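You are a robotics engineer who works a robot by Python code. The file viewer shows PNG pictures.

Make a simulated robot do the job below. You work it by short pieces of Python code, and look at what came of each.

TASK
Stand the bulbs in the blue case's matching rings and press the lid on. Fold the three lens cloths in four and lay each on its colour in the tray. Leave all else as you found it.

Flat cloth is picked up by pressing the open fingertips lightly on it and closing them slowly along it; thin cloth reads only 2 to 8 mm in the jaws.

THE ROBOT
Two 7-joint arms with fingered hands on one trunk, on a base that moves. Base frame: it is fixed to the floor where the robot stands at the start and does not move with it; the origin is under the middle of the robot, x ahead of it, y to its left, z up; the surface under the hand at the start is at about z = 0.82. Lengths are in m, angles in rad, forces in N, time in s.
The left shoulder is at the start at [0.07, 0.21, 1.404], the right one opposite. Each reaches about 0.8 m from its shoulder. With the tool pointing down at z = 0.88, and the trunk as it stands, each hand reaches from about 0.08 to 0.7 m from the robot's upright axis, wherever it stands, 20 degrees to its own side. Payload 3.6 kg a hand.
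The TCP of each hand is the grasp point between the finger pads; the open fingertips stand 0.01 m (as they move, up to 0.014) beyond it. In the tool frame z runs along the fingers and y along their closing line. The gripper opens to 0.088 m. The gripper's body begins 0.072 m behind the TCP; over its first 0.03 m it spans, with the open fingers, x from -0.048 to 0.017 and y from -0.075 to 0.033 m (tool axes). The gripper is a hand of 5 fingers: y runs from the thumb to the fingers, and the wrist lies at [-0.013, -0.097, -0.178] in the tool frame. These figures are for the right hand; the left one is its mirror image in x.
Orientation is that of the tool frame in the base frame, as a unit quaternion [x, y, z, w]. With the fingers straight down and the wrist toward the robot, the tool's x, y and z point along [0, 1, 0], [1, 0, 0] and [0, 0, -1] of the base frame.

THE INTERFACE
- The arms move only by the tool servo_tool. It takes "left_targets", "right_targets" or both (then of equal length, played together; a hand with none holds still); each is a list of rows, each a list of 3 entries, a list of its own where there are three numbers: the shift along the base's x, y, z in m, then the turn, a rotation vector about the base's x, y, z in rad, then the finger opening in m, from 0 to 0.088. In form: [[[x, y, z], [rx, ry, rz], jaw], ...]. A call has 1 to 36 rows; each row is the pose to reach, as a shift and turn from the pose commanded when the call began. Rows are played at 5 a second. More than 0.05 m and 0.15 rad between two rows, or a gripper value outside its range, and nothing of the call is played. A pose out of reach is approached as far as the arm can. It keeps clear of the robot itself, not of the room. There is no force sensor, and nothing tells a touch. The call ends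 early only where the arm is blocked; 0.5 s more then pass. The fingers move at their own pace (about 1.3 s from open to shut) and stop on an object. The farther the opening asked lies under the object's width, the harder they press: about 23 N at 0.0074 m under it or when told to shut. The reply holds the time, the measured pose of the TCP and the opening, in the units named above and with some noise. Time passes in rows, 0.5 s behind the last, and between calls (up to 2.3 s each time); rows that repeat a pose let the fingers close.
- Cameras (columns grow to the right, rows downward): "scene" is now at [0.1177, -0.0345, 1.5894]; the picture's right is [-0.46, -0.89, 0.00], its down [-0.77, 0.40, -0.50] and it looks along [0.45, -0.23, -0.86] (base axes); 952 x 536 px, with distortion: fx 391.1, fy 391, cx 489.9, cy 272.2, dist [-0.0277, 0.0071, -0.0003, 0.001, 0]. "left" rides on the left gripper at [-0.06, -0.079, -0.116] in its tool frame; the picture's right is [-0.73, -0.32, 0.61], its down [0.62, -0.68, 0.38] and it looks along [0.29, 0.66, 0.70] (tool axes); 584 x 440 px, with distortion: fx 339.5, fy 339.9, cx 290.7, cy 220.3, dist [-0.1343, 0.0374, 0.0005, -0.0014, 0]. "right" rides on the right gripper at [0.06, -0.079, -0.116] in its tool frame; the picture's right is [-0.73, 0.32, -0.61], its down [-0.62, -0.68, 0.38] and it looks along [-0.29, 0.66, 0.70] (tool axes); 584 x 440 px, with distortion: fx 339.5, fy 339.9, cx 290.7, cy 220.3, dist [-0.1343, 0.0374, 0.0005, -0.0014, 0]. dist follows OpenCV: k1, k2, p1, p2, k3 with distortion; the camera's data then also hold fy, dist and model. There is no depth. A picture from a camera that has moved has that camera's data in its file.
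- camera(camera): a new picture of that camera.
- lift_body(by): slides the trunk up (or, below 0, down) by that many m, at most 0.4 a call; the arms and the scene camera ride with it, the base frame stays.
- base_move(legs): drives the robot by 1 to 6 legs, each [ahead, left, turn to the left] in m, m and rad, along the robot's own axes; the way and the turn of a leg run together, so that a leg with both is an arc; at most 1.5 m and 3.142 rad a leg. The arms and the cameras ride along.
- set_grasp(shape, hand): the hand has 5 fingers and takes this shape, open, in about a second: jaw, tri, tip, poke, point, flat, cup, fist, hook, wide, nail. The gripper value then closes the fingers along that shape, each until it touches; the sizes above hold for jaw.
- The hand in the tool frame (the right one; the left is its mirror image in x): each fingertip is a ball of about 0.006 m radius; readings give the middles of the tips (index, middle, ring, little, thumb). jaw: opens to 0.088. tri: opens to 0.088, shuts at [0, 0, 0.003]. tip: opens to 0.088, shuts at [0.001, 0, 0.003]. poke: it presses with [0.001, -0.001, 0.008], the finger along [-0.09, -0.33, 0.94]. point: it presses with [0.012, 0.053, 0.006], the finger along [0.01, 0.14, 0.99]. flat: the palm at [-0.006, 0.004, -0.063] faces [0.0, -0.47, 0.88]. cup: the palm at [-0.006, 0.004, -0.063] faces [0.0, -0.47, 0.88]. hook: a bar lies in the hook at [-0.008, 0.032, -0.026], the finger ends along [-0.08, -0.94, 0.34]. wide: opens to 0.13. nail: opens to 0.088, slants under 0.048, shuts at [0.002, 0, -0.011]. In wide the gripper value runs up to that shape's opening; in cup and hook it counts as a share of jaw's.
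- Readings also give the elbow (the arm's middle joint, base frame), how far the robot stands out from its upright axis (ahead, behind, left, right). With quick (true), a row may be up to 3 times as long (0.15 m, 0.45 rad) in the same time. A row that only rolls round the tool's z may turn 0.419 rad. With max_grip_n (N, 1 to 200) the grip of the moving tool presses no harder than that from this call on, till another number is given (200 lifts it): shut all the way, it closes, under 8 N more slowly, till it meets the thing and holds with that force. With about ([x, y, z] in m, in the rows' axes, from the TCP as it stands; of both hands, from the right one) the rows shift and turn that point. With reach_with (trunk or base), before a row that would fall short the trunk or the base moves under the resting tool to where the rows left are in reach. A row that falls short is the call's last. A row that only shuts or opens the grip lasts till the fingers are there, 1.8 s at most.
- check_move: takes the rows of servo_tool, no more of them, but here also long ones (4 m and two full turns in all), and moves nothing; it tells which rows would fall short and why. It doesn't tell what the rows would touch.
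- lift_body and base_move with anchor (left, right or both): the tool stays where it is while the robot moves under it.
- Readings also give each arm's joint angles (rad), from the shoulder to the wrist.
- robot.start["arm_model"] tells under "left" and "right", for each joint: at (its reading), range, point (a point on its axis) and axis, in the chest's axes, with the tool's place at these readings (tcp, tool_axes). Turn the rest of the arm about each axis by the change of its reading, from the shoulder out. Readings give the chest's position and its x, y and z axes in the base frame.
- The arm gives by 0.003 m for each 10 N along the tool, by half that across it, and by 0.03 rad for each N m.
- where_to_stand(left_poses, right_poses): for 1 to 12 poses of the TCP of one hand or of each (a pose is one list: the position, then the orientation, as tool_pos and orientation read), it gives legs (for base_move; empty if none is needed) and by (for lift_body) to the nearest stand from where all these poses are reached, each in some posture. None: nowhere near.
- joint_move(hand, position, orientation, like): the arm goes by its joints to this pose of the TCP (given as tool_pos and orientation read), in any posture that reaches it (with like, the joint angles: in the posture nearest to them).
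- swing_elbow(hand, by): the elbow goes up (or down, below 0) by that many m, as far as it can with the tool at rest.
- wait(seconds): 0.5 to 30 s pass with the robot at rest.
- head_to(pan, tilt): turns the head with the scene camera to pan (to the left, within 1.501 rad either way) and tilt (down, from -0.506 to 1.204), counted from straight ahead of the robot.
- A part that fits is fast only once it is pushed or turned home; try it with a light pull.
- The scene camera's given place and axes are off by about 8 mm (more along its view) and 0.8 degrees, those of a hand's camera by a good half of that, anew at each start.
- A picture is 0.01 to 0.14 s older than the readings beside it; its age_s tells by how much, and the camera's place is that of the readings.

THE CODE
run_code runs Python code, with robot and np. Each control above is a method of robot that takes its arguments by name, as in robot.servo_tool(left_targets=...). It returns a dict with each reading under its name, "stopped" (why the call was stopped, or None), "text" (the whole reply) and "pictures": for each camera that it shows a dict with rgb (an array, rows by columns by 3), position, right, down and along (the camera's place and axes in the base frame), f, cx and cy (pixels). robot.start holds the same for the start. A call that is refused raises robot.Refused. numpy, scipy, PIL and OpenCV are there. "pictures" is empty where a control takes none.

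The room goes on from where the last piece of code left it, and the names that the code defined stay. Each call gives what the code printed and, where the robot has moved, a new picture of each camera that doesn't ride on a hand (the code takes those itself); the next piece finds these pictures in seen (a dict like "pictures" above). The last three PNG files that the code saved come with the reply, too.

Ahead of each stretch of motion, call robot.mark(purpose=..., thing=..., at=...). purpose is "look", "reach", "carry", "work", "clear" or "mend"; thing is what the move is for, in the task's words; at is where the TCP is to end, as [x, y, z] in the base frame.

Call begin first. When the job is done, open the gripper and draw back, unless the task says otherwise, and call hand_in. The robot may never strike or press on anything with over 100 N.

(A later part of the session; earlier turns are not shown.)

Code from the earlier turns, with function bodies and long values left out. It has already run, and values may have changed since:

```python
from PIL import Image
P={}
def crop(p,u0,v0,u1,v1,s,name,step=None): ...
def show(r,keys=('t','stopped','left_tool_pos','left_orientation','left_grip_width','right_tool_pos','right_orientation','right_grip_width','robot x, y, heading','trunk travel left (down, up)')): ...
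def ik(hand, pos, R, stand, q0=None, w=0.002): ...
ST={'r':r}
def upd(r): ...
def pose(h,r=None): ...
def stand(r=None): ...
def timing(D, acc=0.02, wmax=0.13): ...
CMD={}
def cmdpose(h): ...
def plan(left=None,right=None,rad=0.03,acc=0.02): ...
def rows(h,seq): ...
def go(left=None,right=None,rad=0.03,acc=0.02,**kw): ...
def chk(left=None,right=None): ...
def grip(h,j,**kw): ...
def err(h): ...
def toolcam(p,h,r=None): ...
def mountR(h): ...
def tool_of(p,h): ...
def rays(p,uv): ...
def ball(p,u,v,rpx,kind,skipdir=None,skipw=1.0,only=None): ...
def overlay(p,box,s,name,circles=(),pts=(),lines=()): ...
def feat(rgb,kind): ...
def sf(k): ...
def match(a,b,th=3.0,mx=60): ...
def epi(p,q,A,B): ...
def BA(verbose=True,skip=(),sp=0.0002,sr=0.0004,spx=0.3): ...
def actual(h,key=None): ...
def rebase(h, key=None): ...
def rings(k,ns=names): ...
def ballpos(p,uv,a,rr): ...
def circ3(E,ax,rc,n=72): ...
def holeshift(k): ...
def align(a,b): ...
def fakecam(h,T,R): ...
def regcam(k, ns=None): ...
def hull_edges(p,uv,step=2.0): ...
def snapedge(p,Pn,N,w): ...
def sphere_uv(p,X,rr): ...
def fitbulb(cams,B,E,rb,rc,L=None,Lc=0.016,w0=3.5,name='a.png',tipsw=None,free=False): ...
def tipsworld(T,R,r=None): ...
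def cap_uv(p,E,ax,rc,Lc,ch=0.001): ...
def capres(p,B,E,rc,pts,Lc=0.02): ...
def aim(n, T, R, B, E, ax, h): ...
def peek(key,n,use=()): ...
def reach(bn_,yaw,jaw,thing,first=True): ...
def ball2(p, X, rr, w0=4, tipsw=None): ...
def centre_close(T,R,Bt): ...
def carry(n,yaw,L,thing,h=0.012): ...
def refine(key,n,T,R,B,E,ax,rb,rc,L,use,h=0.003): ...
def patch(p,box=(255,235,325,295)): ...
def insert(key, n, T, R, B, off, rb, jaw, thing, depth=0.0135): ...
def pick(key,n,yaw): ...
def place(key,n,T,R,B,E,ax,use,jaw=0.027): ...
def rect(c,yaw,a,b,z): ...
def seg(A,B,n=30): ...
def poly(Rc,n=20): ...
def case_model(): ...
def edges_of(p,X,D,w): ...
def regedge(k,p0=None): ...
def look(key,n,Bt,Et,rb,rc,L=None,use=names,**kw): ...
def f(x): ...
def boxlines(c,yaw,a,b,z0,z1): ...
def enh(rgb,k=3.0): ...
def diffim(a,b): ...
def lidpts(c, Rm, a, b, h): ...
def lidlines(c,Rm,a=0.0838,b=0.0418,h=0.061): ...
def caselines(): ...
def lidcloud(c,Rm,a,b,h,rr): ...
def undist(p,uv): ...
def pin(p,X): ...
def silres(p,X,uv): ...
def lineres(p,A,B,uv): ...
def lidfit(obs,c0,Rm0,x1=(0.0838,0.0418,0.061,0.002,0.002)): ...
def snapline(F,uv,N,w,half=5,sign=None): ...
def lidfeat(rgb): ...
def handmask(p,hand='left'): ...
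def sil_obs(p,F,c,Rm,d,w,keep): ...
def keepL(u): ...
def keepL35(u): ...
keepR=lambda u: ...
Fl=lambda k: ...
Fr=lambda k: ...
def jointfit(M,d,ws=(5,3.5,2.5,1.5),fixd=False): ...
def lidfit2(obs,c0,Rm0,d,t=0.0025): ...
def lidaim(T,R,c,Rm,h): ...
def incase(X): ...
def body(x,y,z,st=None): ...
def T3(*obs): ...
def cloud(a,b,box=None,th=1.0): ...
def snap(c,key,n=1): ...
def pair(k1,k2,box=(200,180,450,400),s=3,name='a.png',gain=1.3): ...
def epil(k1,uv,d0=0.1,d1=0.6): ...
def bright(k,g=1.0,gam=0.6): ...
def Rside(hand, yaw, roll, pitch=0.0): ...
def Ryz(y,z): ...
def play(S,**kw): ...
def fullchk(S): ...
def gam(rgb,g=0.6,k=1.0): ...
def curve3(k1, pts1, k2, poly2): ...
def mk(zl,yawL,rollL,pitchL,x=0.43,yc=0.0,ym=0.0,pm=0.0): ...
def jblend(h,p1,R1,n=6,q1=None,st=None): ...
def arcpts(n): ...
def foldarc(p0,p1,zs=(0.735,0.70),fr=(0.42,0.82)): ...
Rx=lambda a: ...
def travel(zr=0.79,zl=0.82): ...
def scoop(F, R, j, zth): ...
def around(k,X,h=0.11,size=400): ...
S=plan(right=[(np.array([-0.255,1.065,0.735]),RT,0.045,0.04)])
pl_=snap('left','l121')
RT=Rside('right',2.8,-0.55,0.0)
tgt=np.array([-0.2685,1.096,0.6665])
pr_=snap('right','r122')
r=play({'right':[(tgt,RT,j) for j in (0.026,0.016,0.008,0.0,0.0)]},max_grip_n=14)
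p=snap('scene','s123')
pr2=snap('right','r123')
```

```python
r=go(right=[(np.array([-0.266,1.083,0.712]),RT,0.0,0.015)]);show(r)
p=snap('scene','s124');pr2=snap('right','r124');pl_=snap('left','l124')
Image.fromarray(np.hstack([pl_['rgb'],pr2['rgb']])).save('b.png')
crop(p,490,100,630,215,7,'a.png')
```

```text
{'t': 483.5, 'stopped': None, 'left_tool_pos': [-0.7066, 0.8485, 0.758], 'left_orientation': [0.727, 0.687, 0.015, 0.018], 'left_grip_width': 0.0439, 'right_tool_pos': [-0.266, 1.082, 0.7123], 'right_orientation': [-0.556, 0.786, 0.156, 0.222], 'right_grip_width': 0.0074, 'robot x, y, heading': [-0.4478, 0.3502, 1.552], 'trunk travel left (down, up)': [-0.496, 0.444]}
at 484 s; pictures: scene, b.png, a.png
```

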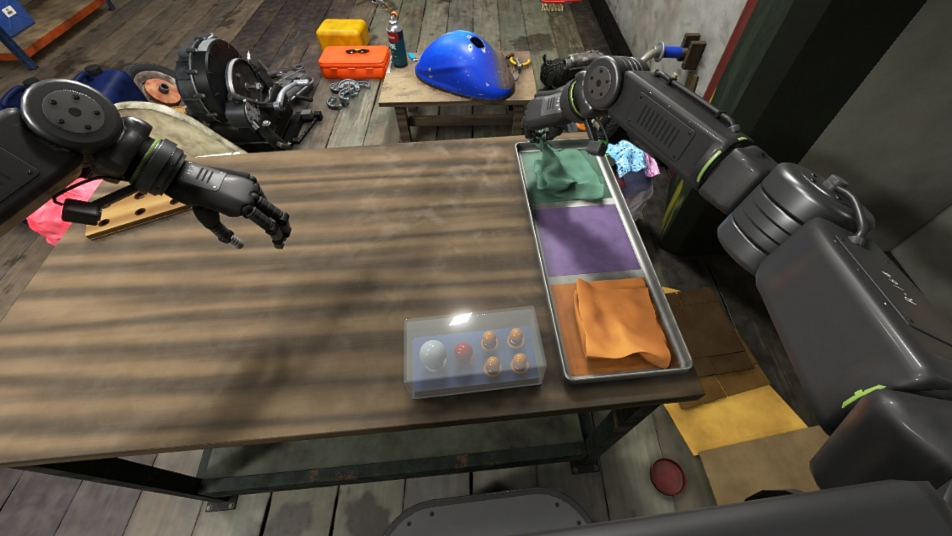

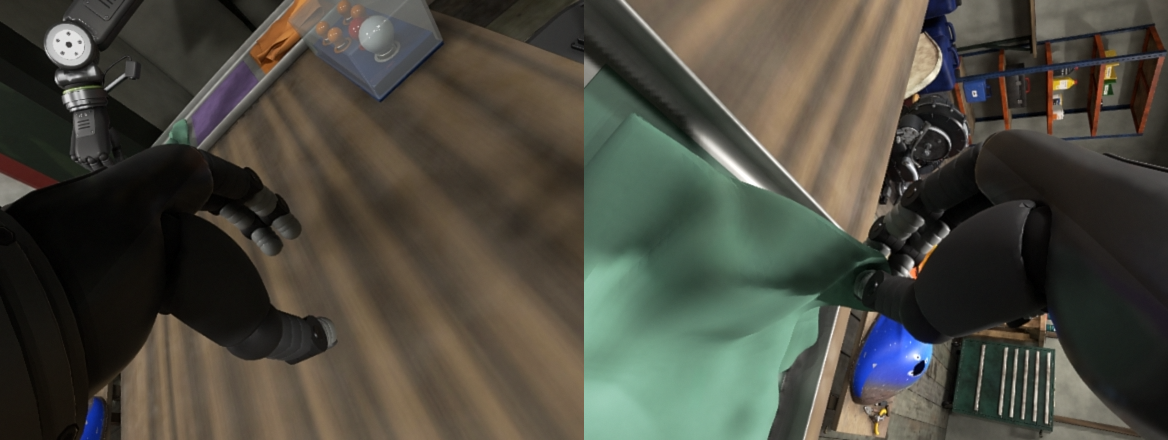

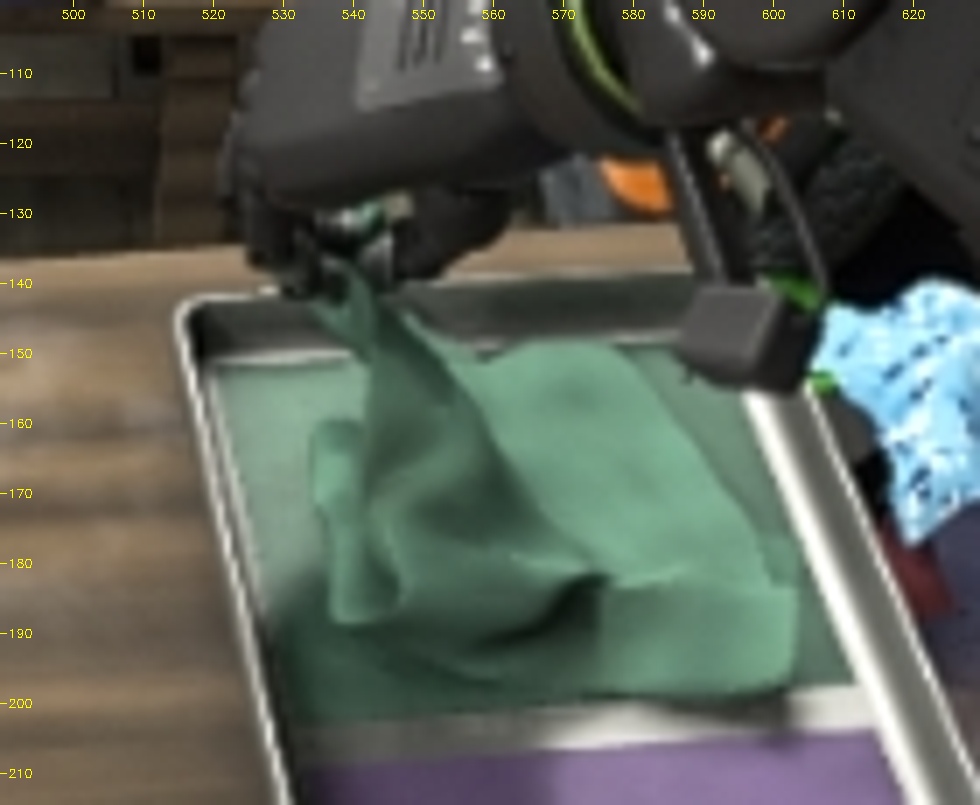

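```python
robot.mark(purpose='mend',thing='green lens cloth',at=[-0.275,0.868,0.672])
W=[(np.array([-0.262,1.04,0.757]),Rside('right',2.8,-0.45),0.0,0.025),(np.array([-0.260,0.98,0.772]),Rside('right',2.8,-0.35),0.0,0.025),(np.array([-0.264,0.915,0.748]),Rside('right',2.8,-0.25),0.0,0.025)]
S=plan(right=W);r=play(S);show(r)
p=snap('scene','s125');pr2=snap('right','r125');pl_=snap('left','l125')
Image.fromarray(np.hstack([pl_['rgb'],pr2['rgb']])).save('b.png')
crop(p,490,110,650,260,6,'a.png')
```

```text
{'t': 486.3, 'stopped': None, 'left_tool_pos': [-0.7063, 0.8485, 0.7581], 'left_orientation': [0.727, 0.687, 0.015, 0.018], 'left_grip_width': 0.0439, 'right_tool_pos': [-0.2636, 0.9142, 0.7488], 'right_orientation': [-0.572, 0.811, 0.071, 0.102], 'right_grip_width': 0.0074, 'robot x, y, heading': [-0.4478, 0.3502, 1.552], 'trunk travel left (down, up)': [-0.496, 0.444]}
at 486 s; pictures: scene, b.png, a.png
```

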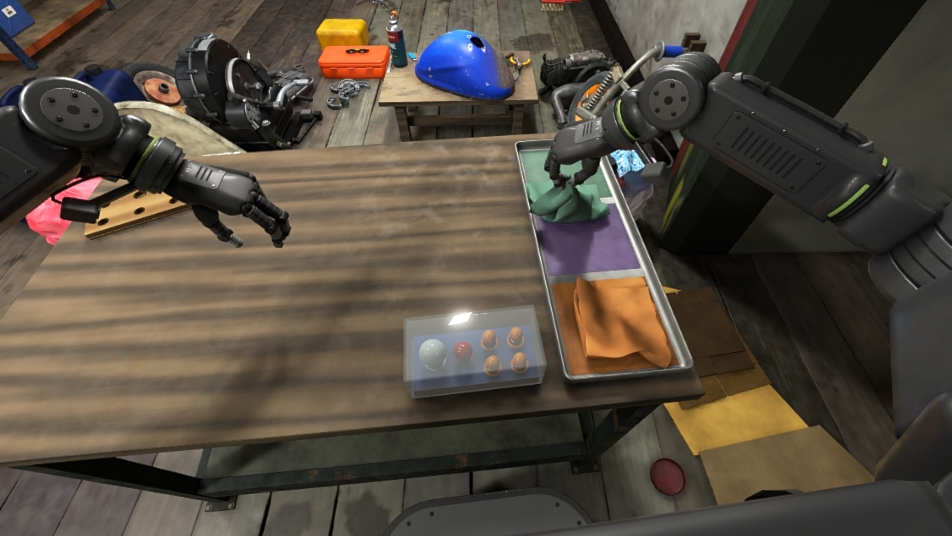

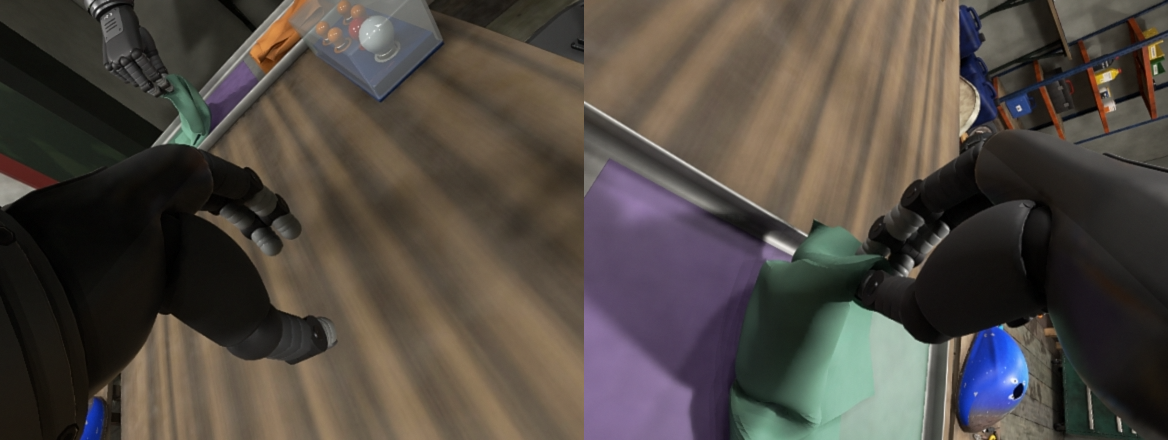

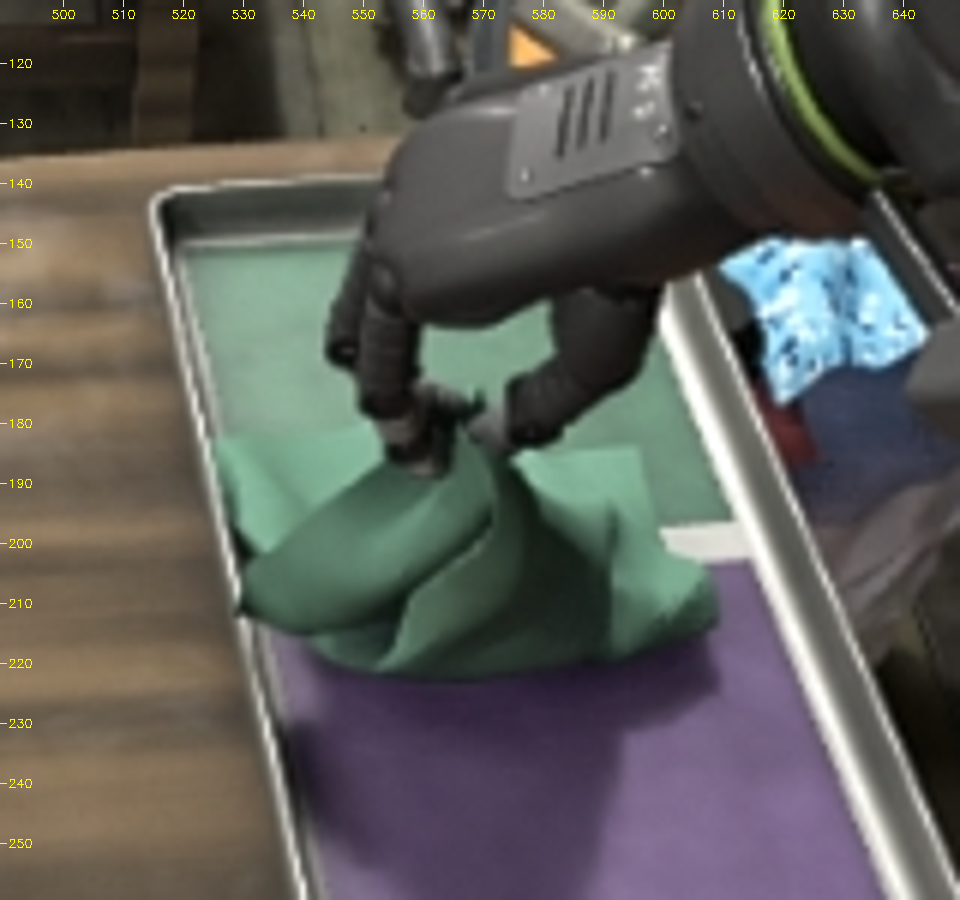

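```python
print(T3(('s125',526.5,182),('r125',232,221)))
st=stand();q0=np.array(ST['r']['right_joint angles']);print(st,q0)
for pos in ([-0.30,0.93,0.92],[-0.36,0.90,0.93]):
  for yaw,roll,pt in ((2.2,-0.3,0.3),(1.9,-0.2,0.5),(1.9,-0.3,0.8),(1.6,0,0.6),(2.4,-0.7,0.3)):
    q,e,el=ik('right',pos,Rside('right',yaw,roll,pt),st,q0);print(pos,yaw,roll,pt,round(e,4),np.round(q,2),np.round(el,3))
```

```text
(array([-0.3129,  0.9341,  0.7083]), np.float64(38.8))
(-0.4478, 0.3502, 1.552, 0.9589) [ 1.185  0.892 -1.145  1.7    1.482 -1.044 -0.616]
[-0.3, 0.93, 0.92] 2.2 -0.3 0.3 0.0 [ 1.82  0.91 -1.56  1.92  1.17 -0.92  0.4 ] [-0.01   0.618  1.012]
[-0.3, 0.93, 0.92] 1.9 -0.2 0.5 0.0 [ 1.79  0.93 -1.59  2.07  0.75 -0.99  0.96] [-0.005  0.614  1.004]
[-0.3, 0.93, 0.92] 1.9 -0.3 0.8 0.0 [ 1.32  0.99 -1.23  2.18  0.28 -0.9   0.93] [0.008 0.6   0.923]
[-0.3, 0.93, 0.92] 1.6 0 0.6 0.0 [ 1.93  0.86 -1.81  2.13  0.54 -1.18  1.53] [-0.019  0.623  1.032]
[-0.3, 0.93, 0.92] 2.4 -0.7 0.3 0.0 [ 1.73  0.93 -1.51  2.04  0.91 -0.9   0.15] [-0.004  0.616  0.994]
[-0.36, 0.9, 0.93] 2.2 -0.3 0.3 0.0 [ 1.96  0.78 -1.67  2.01  1.11 -0.97  0.66] [-0.038  0.635  1.047]
[-0.36, 0.9, 0.93] 1.9 -0.2 0.5 0.0 [ 2.    0.77 -1.78  2.14  0.74 -1.08  1.22] [-0.04   0.634  1.055]
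[-0.36, 0.9, 0.93] 1.9 -0.3 0.8 0.0 [ 1.6   0.86 -1.5   2.27  0.23 -1.12  1.15] [-0.02   0.635  0.968]
[-0.36, 0.9, 0.93] 1.6 0 0.6 0.0 [ 2.21  0.62 -2.04  2.19  0.64 -1.24  1.82] [-0.075  0.634  1.107]
[-0.36, 0.9, 0.93] 2.4 -0.7 0.3 0.0 [ 1.91  0.79 -1.67  2.12  0.86 -0.99  0.42] [-0.035  0.636  1.037]
at 486 s; pictures: none, as the robot has not moved
```

```python
robot.mark(purpose='mend',thing='green lens cloth',at=[-0.39,0.90,0.94])
S=plan(right=[(np.array([-0.275,0.94,0.87]),Rside('right',2.3,-0.3,0.25),0.0,0.035),(np.array([-0.39,0.91,0.94]),Rside('right',1.85,-0.3,0.6),0.0,0.035)],rad=0.05)
print(len(S['right']))
r=play(S);show(r)
p=snap('scene','s126');pr2=snap('right','r126');pl_=snap('left','l126')
Image.fromarray(np.hstack([pl_['rgb'],pr2['rgb']])).save('b.png')
Image.fromarray(around('s126',[-0.39,0.91,0.82],0.17,900)).save('a.png')
```

```text
12
{'t': 489.3, 'stopped': None, 'left_tool_pos': [-0.7066, 0.8486, 0.7578], 'left_orientation': [0.727, 0.687, 0.015, 0.018], 'left_grip_width': 0.0439, 'right_tool_pos': [-0.3893, 0.9091, 0.9403], 'right_orientation': [-0.176, 0.929, 0.311, 0.1], 'right_grip_width': 0.0073, 'robot x, y, heading': [-0.4478, 0.3502, 1.552], 'trunk travel left (down, up)': [-0.496, 0.444]}
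at 490 s; pictures: scene, b.png, a.png
```

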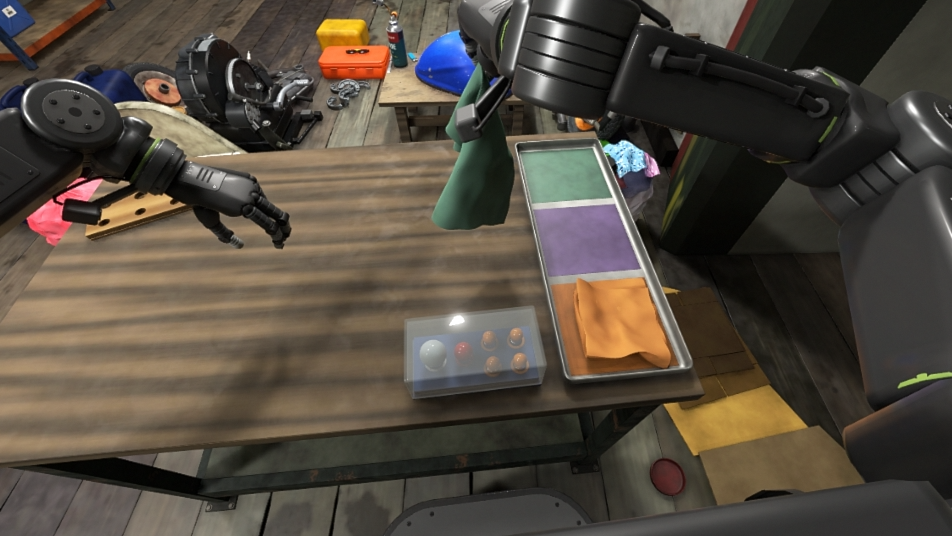

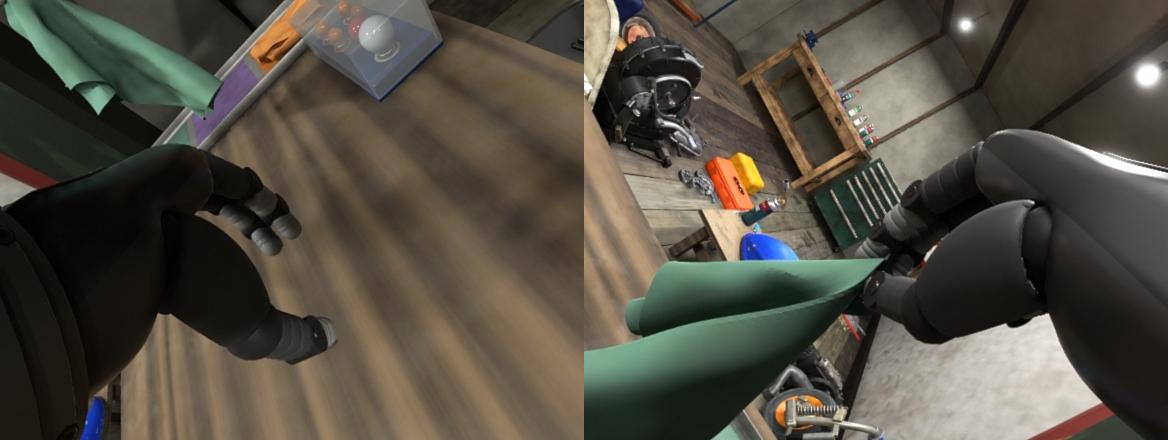

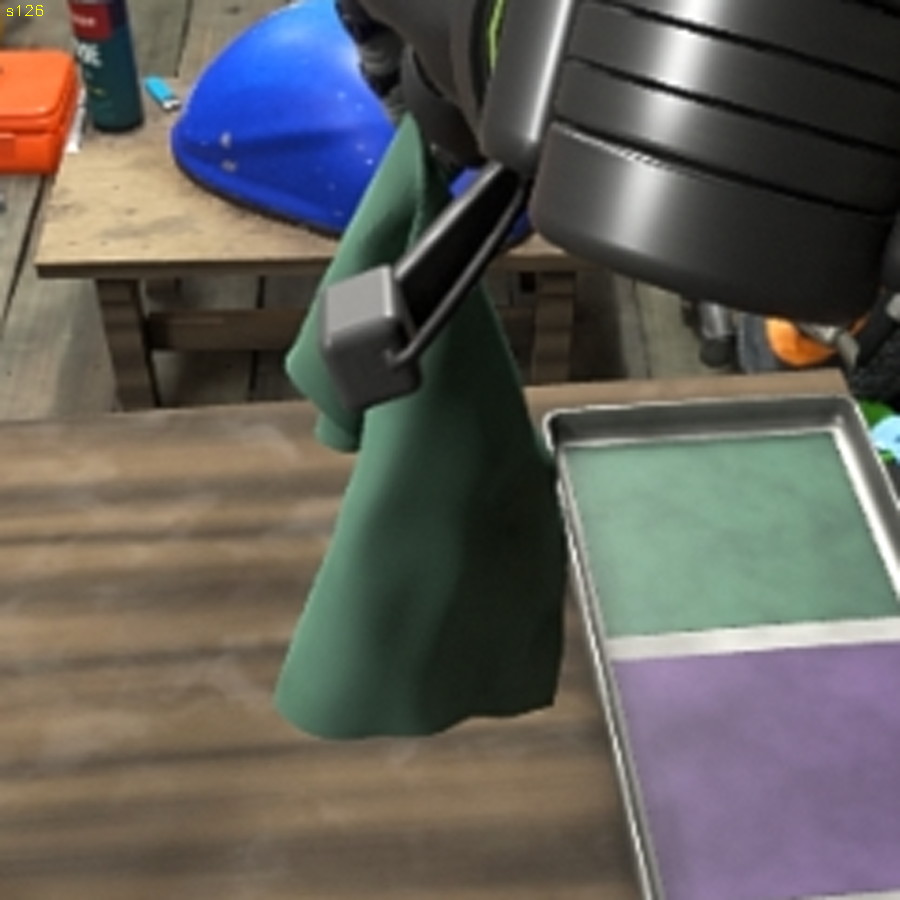

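```python
crop(gam(P['l126']['rgb'],0.8,1.0),0,0,240,140,5,'a.png')
crop(gam(P['r126']['rgb'],0.8,1.0),0,230,330,440,3,'b.png')
crop(gam(P['s126']['rgb'],0.7,1.0),420,50,530,240,5,'c.png')
```

```text
at 490 s; pictures: a.png, b.png, c.png
```

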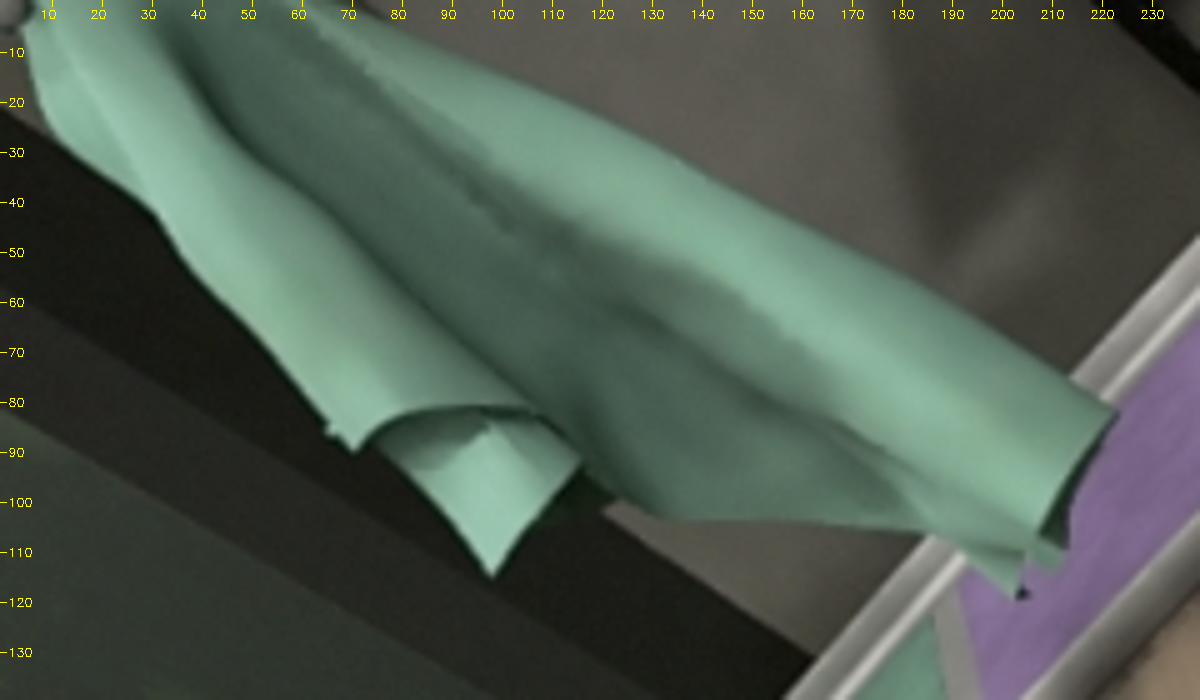

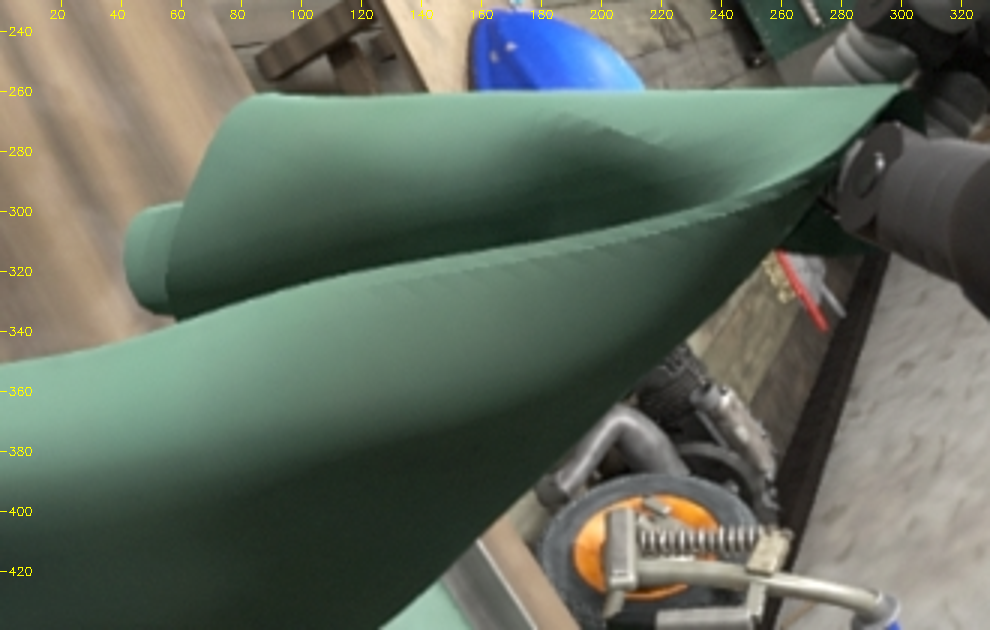

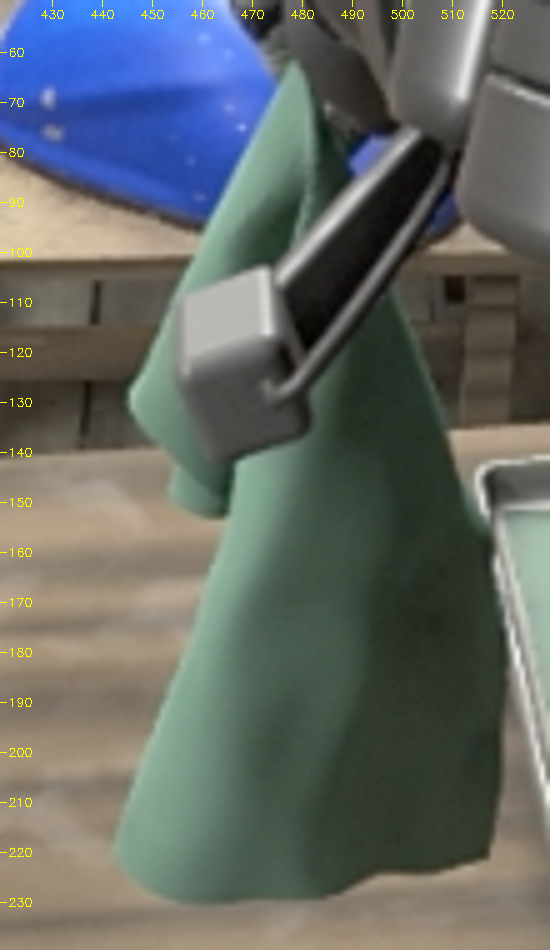

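```python
poly=[(444,210),(442.5,220),(445,225),(452,229),(465,230),(482,230),(495,225),(508,223),(517,221),(519,200)]
for pt in [(222,82),(217,89),(212,97),(207,107),(213,109),(212,113),(204,119),(204,110)]:
    print(pt,curve3('l126',[pt],'s126',poly))
print(T3(('l126',98,115),('r126',42,325)),T3(('l126',70,90),('r126',84,261)))
```

```text
(222, 82) [-0.4289  0.8374  0.7437] [465. 230.] 3.6
(222, 82) [[-0.4289  0.8374  0.7437]]
(217, 89) [-0.4466  0.8443  0.749 ] [451. 229.] 0.0
(217, 89) [[-0.4466  0.8443  0.749 ]]
(212, 97) [-0.3839  0.8647  0.7246] [494. 225.] 0.0
(212, 97) [[-0.3839  0.8647  0.7246]]
(207, 107) [-0.3449  0.8864  0.7064] [517. 221.] 0.1
(207, 107) [[-0.3449  0.8864  0.7064]]
(213, 109) [-0.3812  0.8762  0.7122] [495. 225.] 0.1
(213, 109) [[-0.3812  0.8762  0.7122]]
(212, 113) [-0.3702  0.8833  0.7053] [501. 224.] 0.1
(212, 113) [[-0.3702  0.8833  0.7053]]
(204, 119) [-0.4572  0.8758  0.7417] [443. 216.] 0.1
(204, 119) [[-0.4572  0.8758  0.7417]]
(204, 110) [-0.4571  0.8682  0.7481] [443. 217.] 0.0
(204, 110) [[-0.4571  0.8682  0.7481]]
(array([-0.428 ,  0.9371,  0.8111]), np.float64(22.6)) (array([-0.4441,  0.9312,  0.8505]), np.float64(10.9))
at 490 s; pictures: none, as the robot has not moved
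```

```python
print(np.round(P['r126']['position'],3))
ql=np.array(ST['r']['left_joint angles']);print(ql)
for yaw,roll,pt in ((1.5,1.0,0.2),(1.4,1.0,0.3),(1.3,0.9,0.3),(1.5,0.8,0.4),(1.55,0.1,0.5)):
    q,e,el=ik('left',[-0.437,0.862,0.765],Rside('left',yaw,roll,pt),st,ql);print(yaw,roll,pt,round(e,4),np.round(q,2),np.round(el,3))
RL=Rside('left',1.45,0.95,0.25);tl=np.array([-0.437,0.862,0.765])
S=plan(left=[(tl-RL[:,2]*0.065,RL,0.06,0.04)])
q=ql
for s in S['left']:
    q,e,el=ik('left',s[0],s[1],st,q);print(np.round(s[0],3),round(e,4),np.round(q,2))
```

```text
[-0.421  0.764  0.972]
[ 1.302  1.079 -1.286  1.545  2.089 -1.351 -1.227]
1.5 1.0 0.2 0.0 [ 0.58  0.63 -0.83  2.1   0.43 -0.81  1.6 ] [-0.817  0.589  0.752]
1.4 1.0 0.3 0.0 [ 0.52  0.6  -0.78  2.1   0.42 -0.77  1.51] [-0.812  0.578  0.74 ]
1.3 0.9 0.3 0.0 [ 0.68  0.68 -0.92  2.07  0.55 -0.73  1.45] [-0.831  0.602  0.775]
1.5 0.8 0.4 0.0 [ 0.53  0.51 -0.83  2.18  0.07 -1.07  1.58] [-0.784  0.585  0.728]
1.55 0.1 0.5 0.0001 [ 0.21 -0.21 -0.56  2.13 -0.54 -1.34  0.43] [-0.577  0.51   0.674]
[-0.701  0.849  0.759] 0.0 [ 1.57  1.1  -1.67  1.55  2.26 -1.22 -1.27]
[-0.69   0.849  0.761] 0.0 [ 1.51  1.11 -1.59  1.57  2.26 -1.19 -1.18]
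[-0.677  0.849  0.764] 0.0 [ 1.42  1.11 -1.49  1.59  2.25 -1.16 -1.07]
[-0.664  0.849  0.766] 0.0 [ 1.33  1.11 -1.38  1.62  2.22 -1.11 -0.96]
[-0.65   0.85   0.769] 0.0 [ 1.22  1.11 -1.25  1.66  2.19 -1.06 -0.83]
[-0.637  0.85   0.772] 0.0 [ 1.12  1.11 -1.14  1.7   2.14 -1.01 -0.7 ]
[-0.624  0.85   0.774] 0.0 [ 1.02  1.1  -1.03  1.74  2.08 -0.96 -0.56]
[-0.61   0.85   0.777] 0.0 [ 0.92  1.08 -0.92  1.79  2.01 -0.91 -0.41]
[-0.597  0.85   0.78 ] 0.0 [ 0.84  1.07 -0.84  1.84  1.92 -0.85 -0.25]
[-0.584  0.851  0.783] 0.0 [ 0.78  1.05 -0.8   1.89  1.83 -0.79 -0.09]
[-0.571  0.851  0.785] 0.0 [ 0.75  1.04 -0.78  1.95  1.72 -0.72  0.1 ]
[-0.557  0.851  0.788] 0.0 [ 0.75  1.04 -0.81  2.    1.58 -0.63  0.34]
[-0.544  0.851  0.791] 0.0 [ 0.79  1.05 -0.89  2.05  1.4  -0.56  0.61]
[-0.531  0.852  0.793] 0.0 [ 0.81  1.04 -0.93  2.1   1.17 -0.53  0.92]
[-0.517  0.852  0.796] 0.0 [ 0.76  0.99 -0.9   2.15  0.92 -0.59  1.21]
[-0.504  0.852  0.799] 0.0 [ 0.71  0.93 -0.85  2.19  0.74 -0.67  1.43]
[-0.493  0.852  0.801] 0.0 [ 0.68  0.88 -0.84  2.22  0.61 -0.76  1.58]
[-0.49   0.852  0.802] 0.0 [ 0.68  0.86 -0.83  2.22  0.58 -0.78  1.62]
at 490 s; pictures: none, as the robot has not moved
```

```python
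robot.mark(purpose='mend',thing='green lens cloth',at=tl.tolist())
r=play(S);show(r);print(r['left_elbow'],r['left_joint angles'])
p=snap('scene','s127');pr2=snap('right','r127');pl_=snap('left','l127')
Image.fromarray(np.hstack([gam(pl_['rgb'],0.8,1),pr2['rgb']])).save('b.png')
crop(gam(p['rgb'],0.7,1.0),340,100,540,260,5,'c.png')
```

```text
{'t': 494.2, 'stopped': None, 'left_tool_pos': [-0.4892, 0.8531, 0.8024], 'left_orientation': [-0.003, 0.885, 0.083, 0.458], 'left_grip_width': 0.0569, 'right_tool_pos': [-0.3893, 0.9087, 0.9405], 'right_orientation': [-0.178, 0.929, 0.31, 0.1], 'right_grip_width': 0.0073, 'robot x, y, heading': [-0.4478, 0.3502, 1.552], 'trunk travel left (down, up)': [-0.496, 0.444]}
[-0.8907, 0.5932, 0.8611] [0.986, 0.963, -1.189, 2.22, 0.466, -0.681, 1.906]
at 494 s; pictures: scene, b.png, c.png
```

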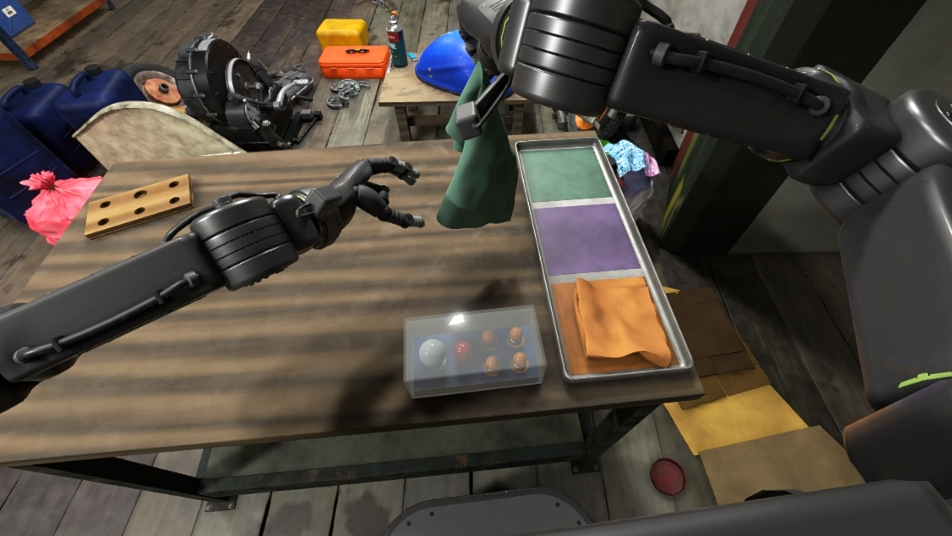

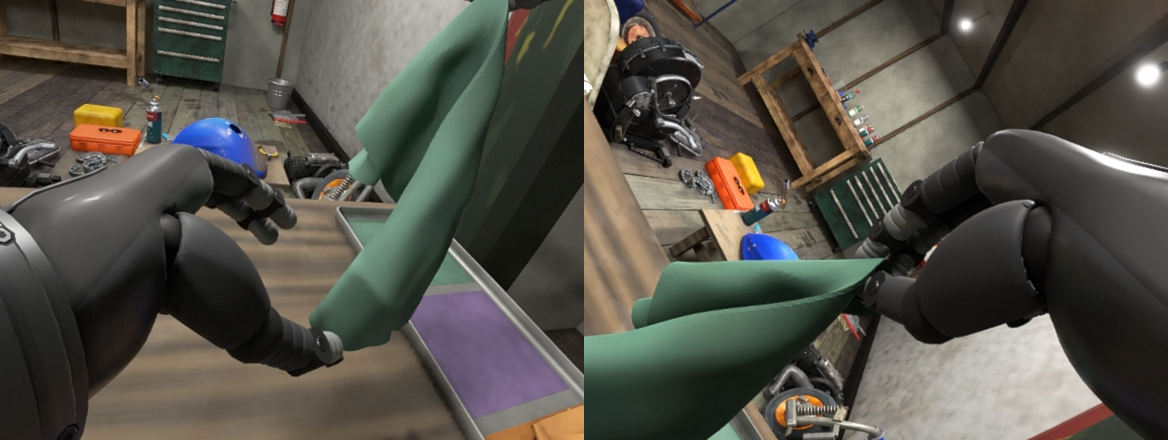

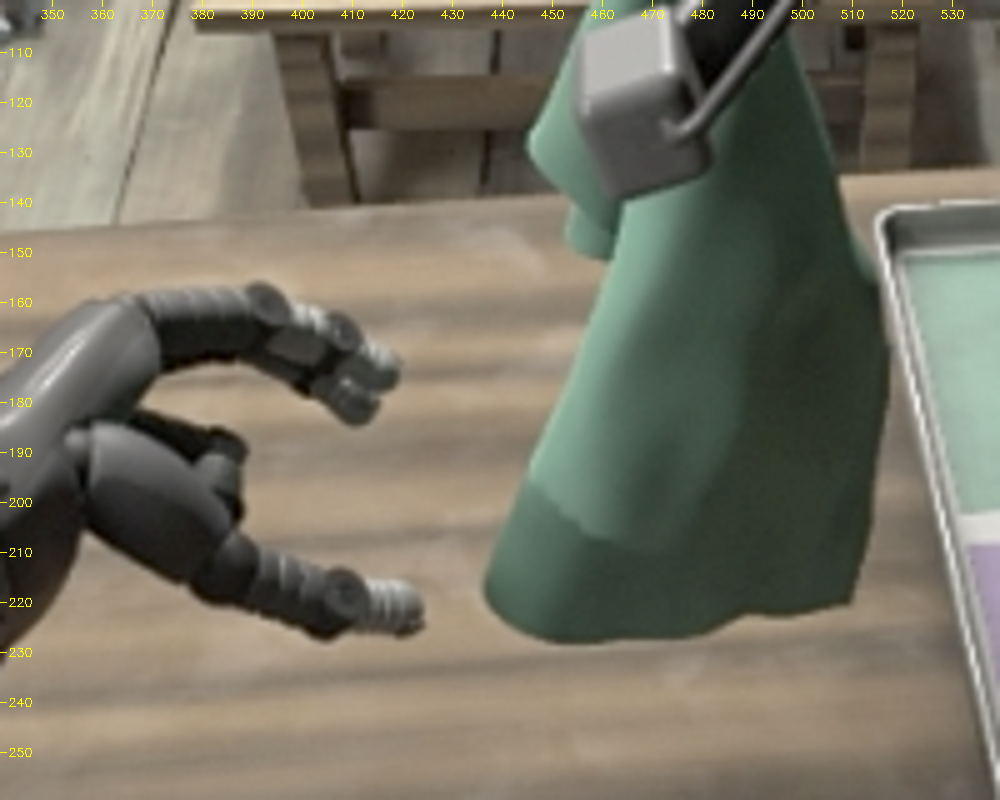

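```python
poly=[(441,203),(436.5,215),(438,222),(444,226.5),(452,228.5),(478,227),(490,223),(500,222.5),(510,220)]
curve3('l127',[(310,318),(311,325),(345,351),(365,347),(388,343),(402,327)],'s127',poly)
crop(gam(P['l127']['rgb'],0.8,1),270,250,430,390,6,'a.png')
print(tool_of(P['l127'],'left')[0])
```

```text
(310, 318) [-0.3724  0.9993  0.581 ] [490. 223.] 0.0
(311, 325) [-0.393   0.9627  0.6157] [482. 226.] 0.0
(345, 351) [-0.4459  0.8456  0.745 ] [452. 228.] 0.4
(365, 347) [-0.4299  0.8476  0.7424] [463. 228.] 0.0
(388, 343) [-0.4613  0.8107  0.8032] [437. 219.] 0.0
(402, 327) [-0.3706  0.8758  0.7158] [502. 222.] 0.0
[-0.4891  0.8528  0.8028]
at 494 s; pictures: a.png
```

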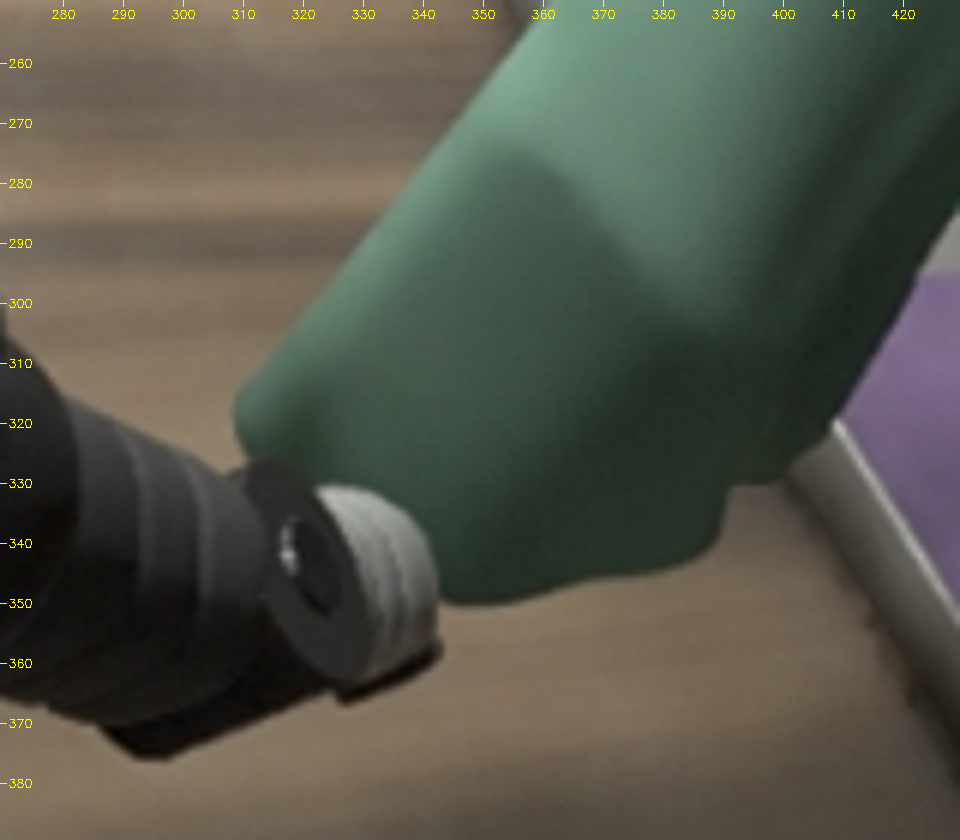

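```python
print(T3(('l127',309,319),('s127',436.5,216)))
print(T3(('l127',354,274),('s127',447,196)))
crop(gam(P['l127']['rgb'],0.8,1),320,0,540,240,4,'a.png')
```

```text
(array([-0.4653,  0.8642,  0.7545]), np.float64(0.7))
(array([-0.4474,  0.8637,  0.7905]), np.float64(0.5))
at 494 s; pictures: a.png
```

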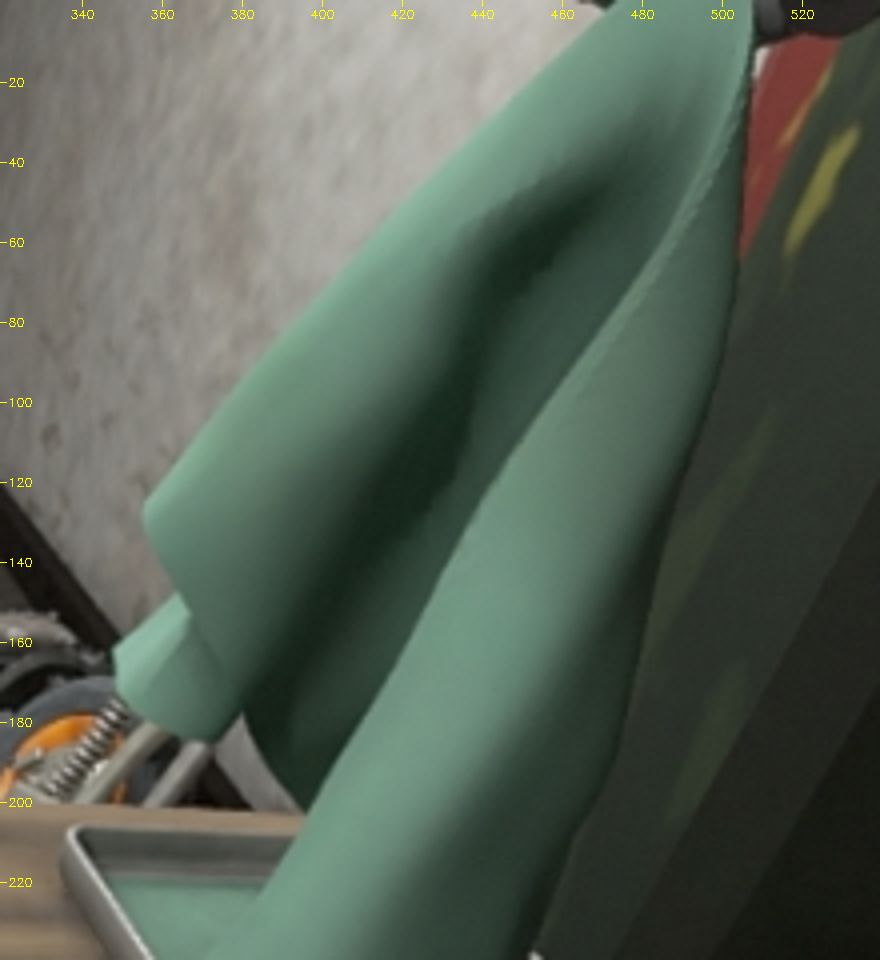

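```python
tl=np.array([-0.445,0.864,0.765])
r=go(left=[(tl,RL,0.06,0.025)]);show(r)
l1=snap('left','l128')
r=play({'left':[(tl,RL,j) for j in (0.045,0.03,0.015,0.0,0.0,0.0)]},max_grip_n=14);show(r)
p=snap('scene','s129');pl_=snap('left','l129')
Image.fromarray(np.hstack([gam(l1['rgb'],0.8,1),gam(pl_['rgb'],0.8,1)])).save('b.png')
crop(gam(p['rgb'],0.7,1.0),340,100,540,260,5,'c.png')
```

```text
{'t': 495.4, 'stopped': None, 'left_tool_pos': [-0.4443, 0.8647, 0.7656], 'left_orientation': [-0.003, 0.885, 0.083, 0.458], 'left_grip_width': 0.0569, 'right_tool_pos': [-0.3892, 0.9087, 0.9405], 'right_orientation': [-0.178, 0.929, 0.31, 0.1], 'right_grip_width': 0.0073, 'robot x, y, heading': [-0.4478, 0.3502, 1.552], 'trunk travel left (down, up)': [-0.496, 0.444]}
{'t': 498.2, 'stopped': None, 'left_tool_pos': [-0.444, 0.8645, 0.7655], 'left_orientation': [-0.003, 0.885, 0.083, 0.458], 'left_grip_width': 0.0089, 'right_tool_pos': [-0.3891, 0.9088, 0.9404], 'right_orientation': [-0.178, 0.929, 0.31, 0.1], 'right_grip_width': 0.0073, 'robot x, y, heading': [-0.4478, 0.3502, 1.552], 'trunk travel left (down, up)': [-0.496, 0.444]}
at 499 s; pictures: scene, b.png, c.png
```

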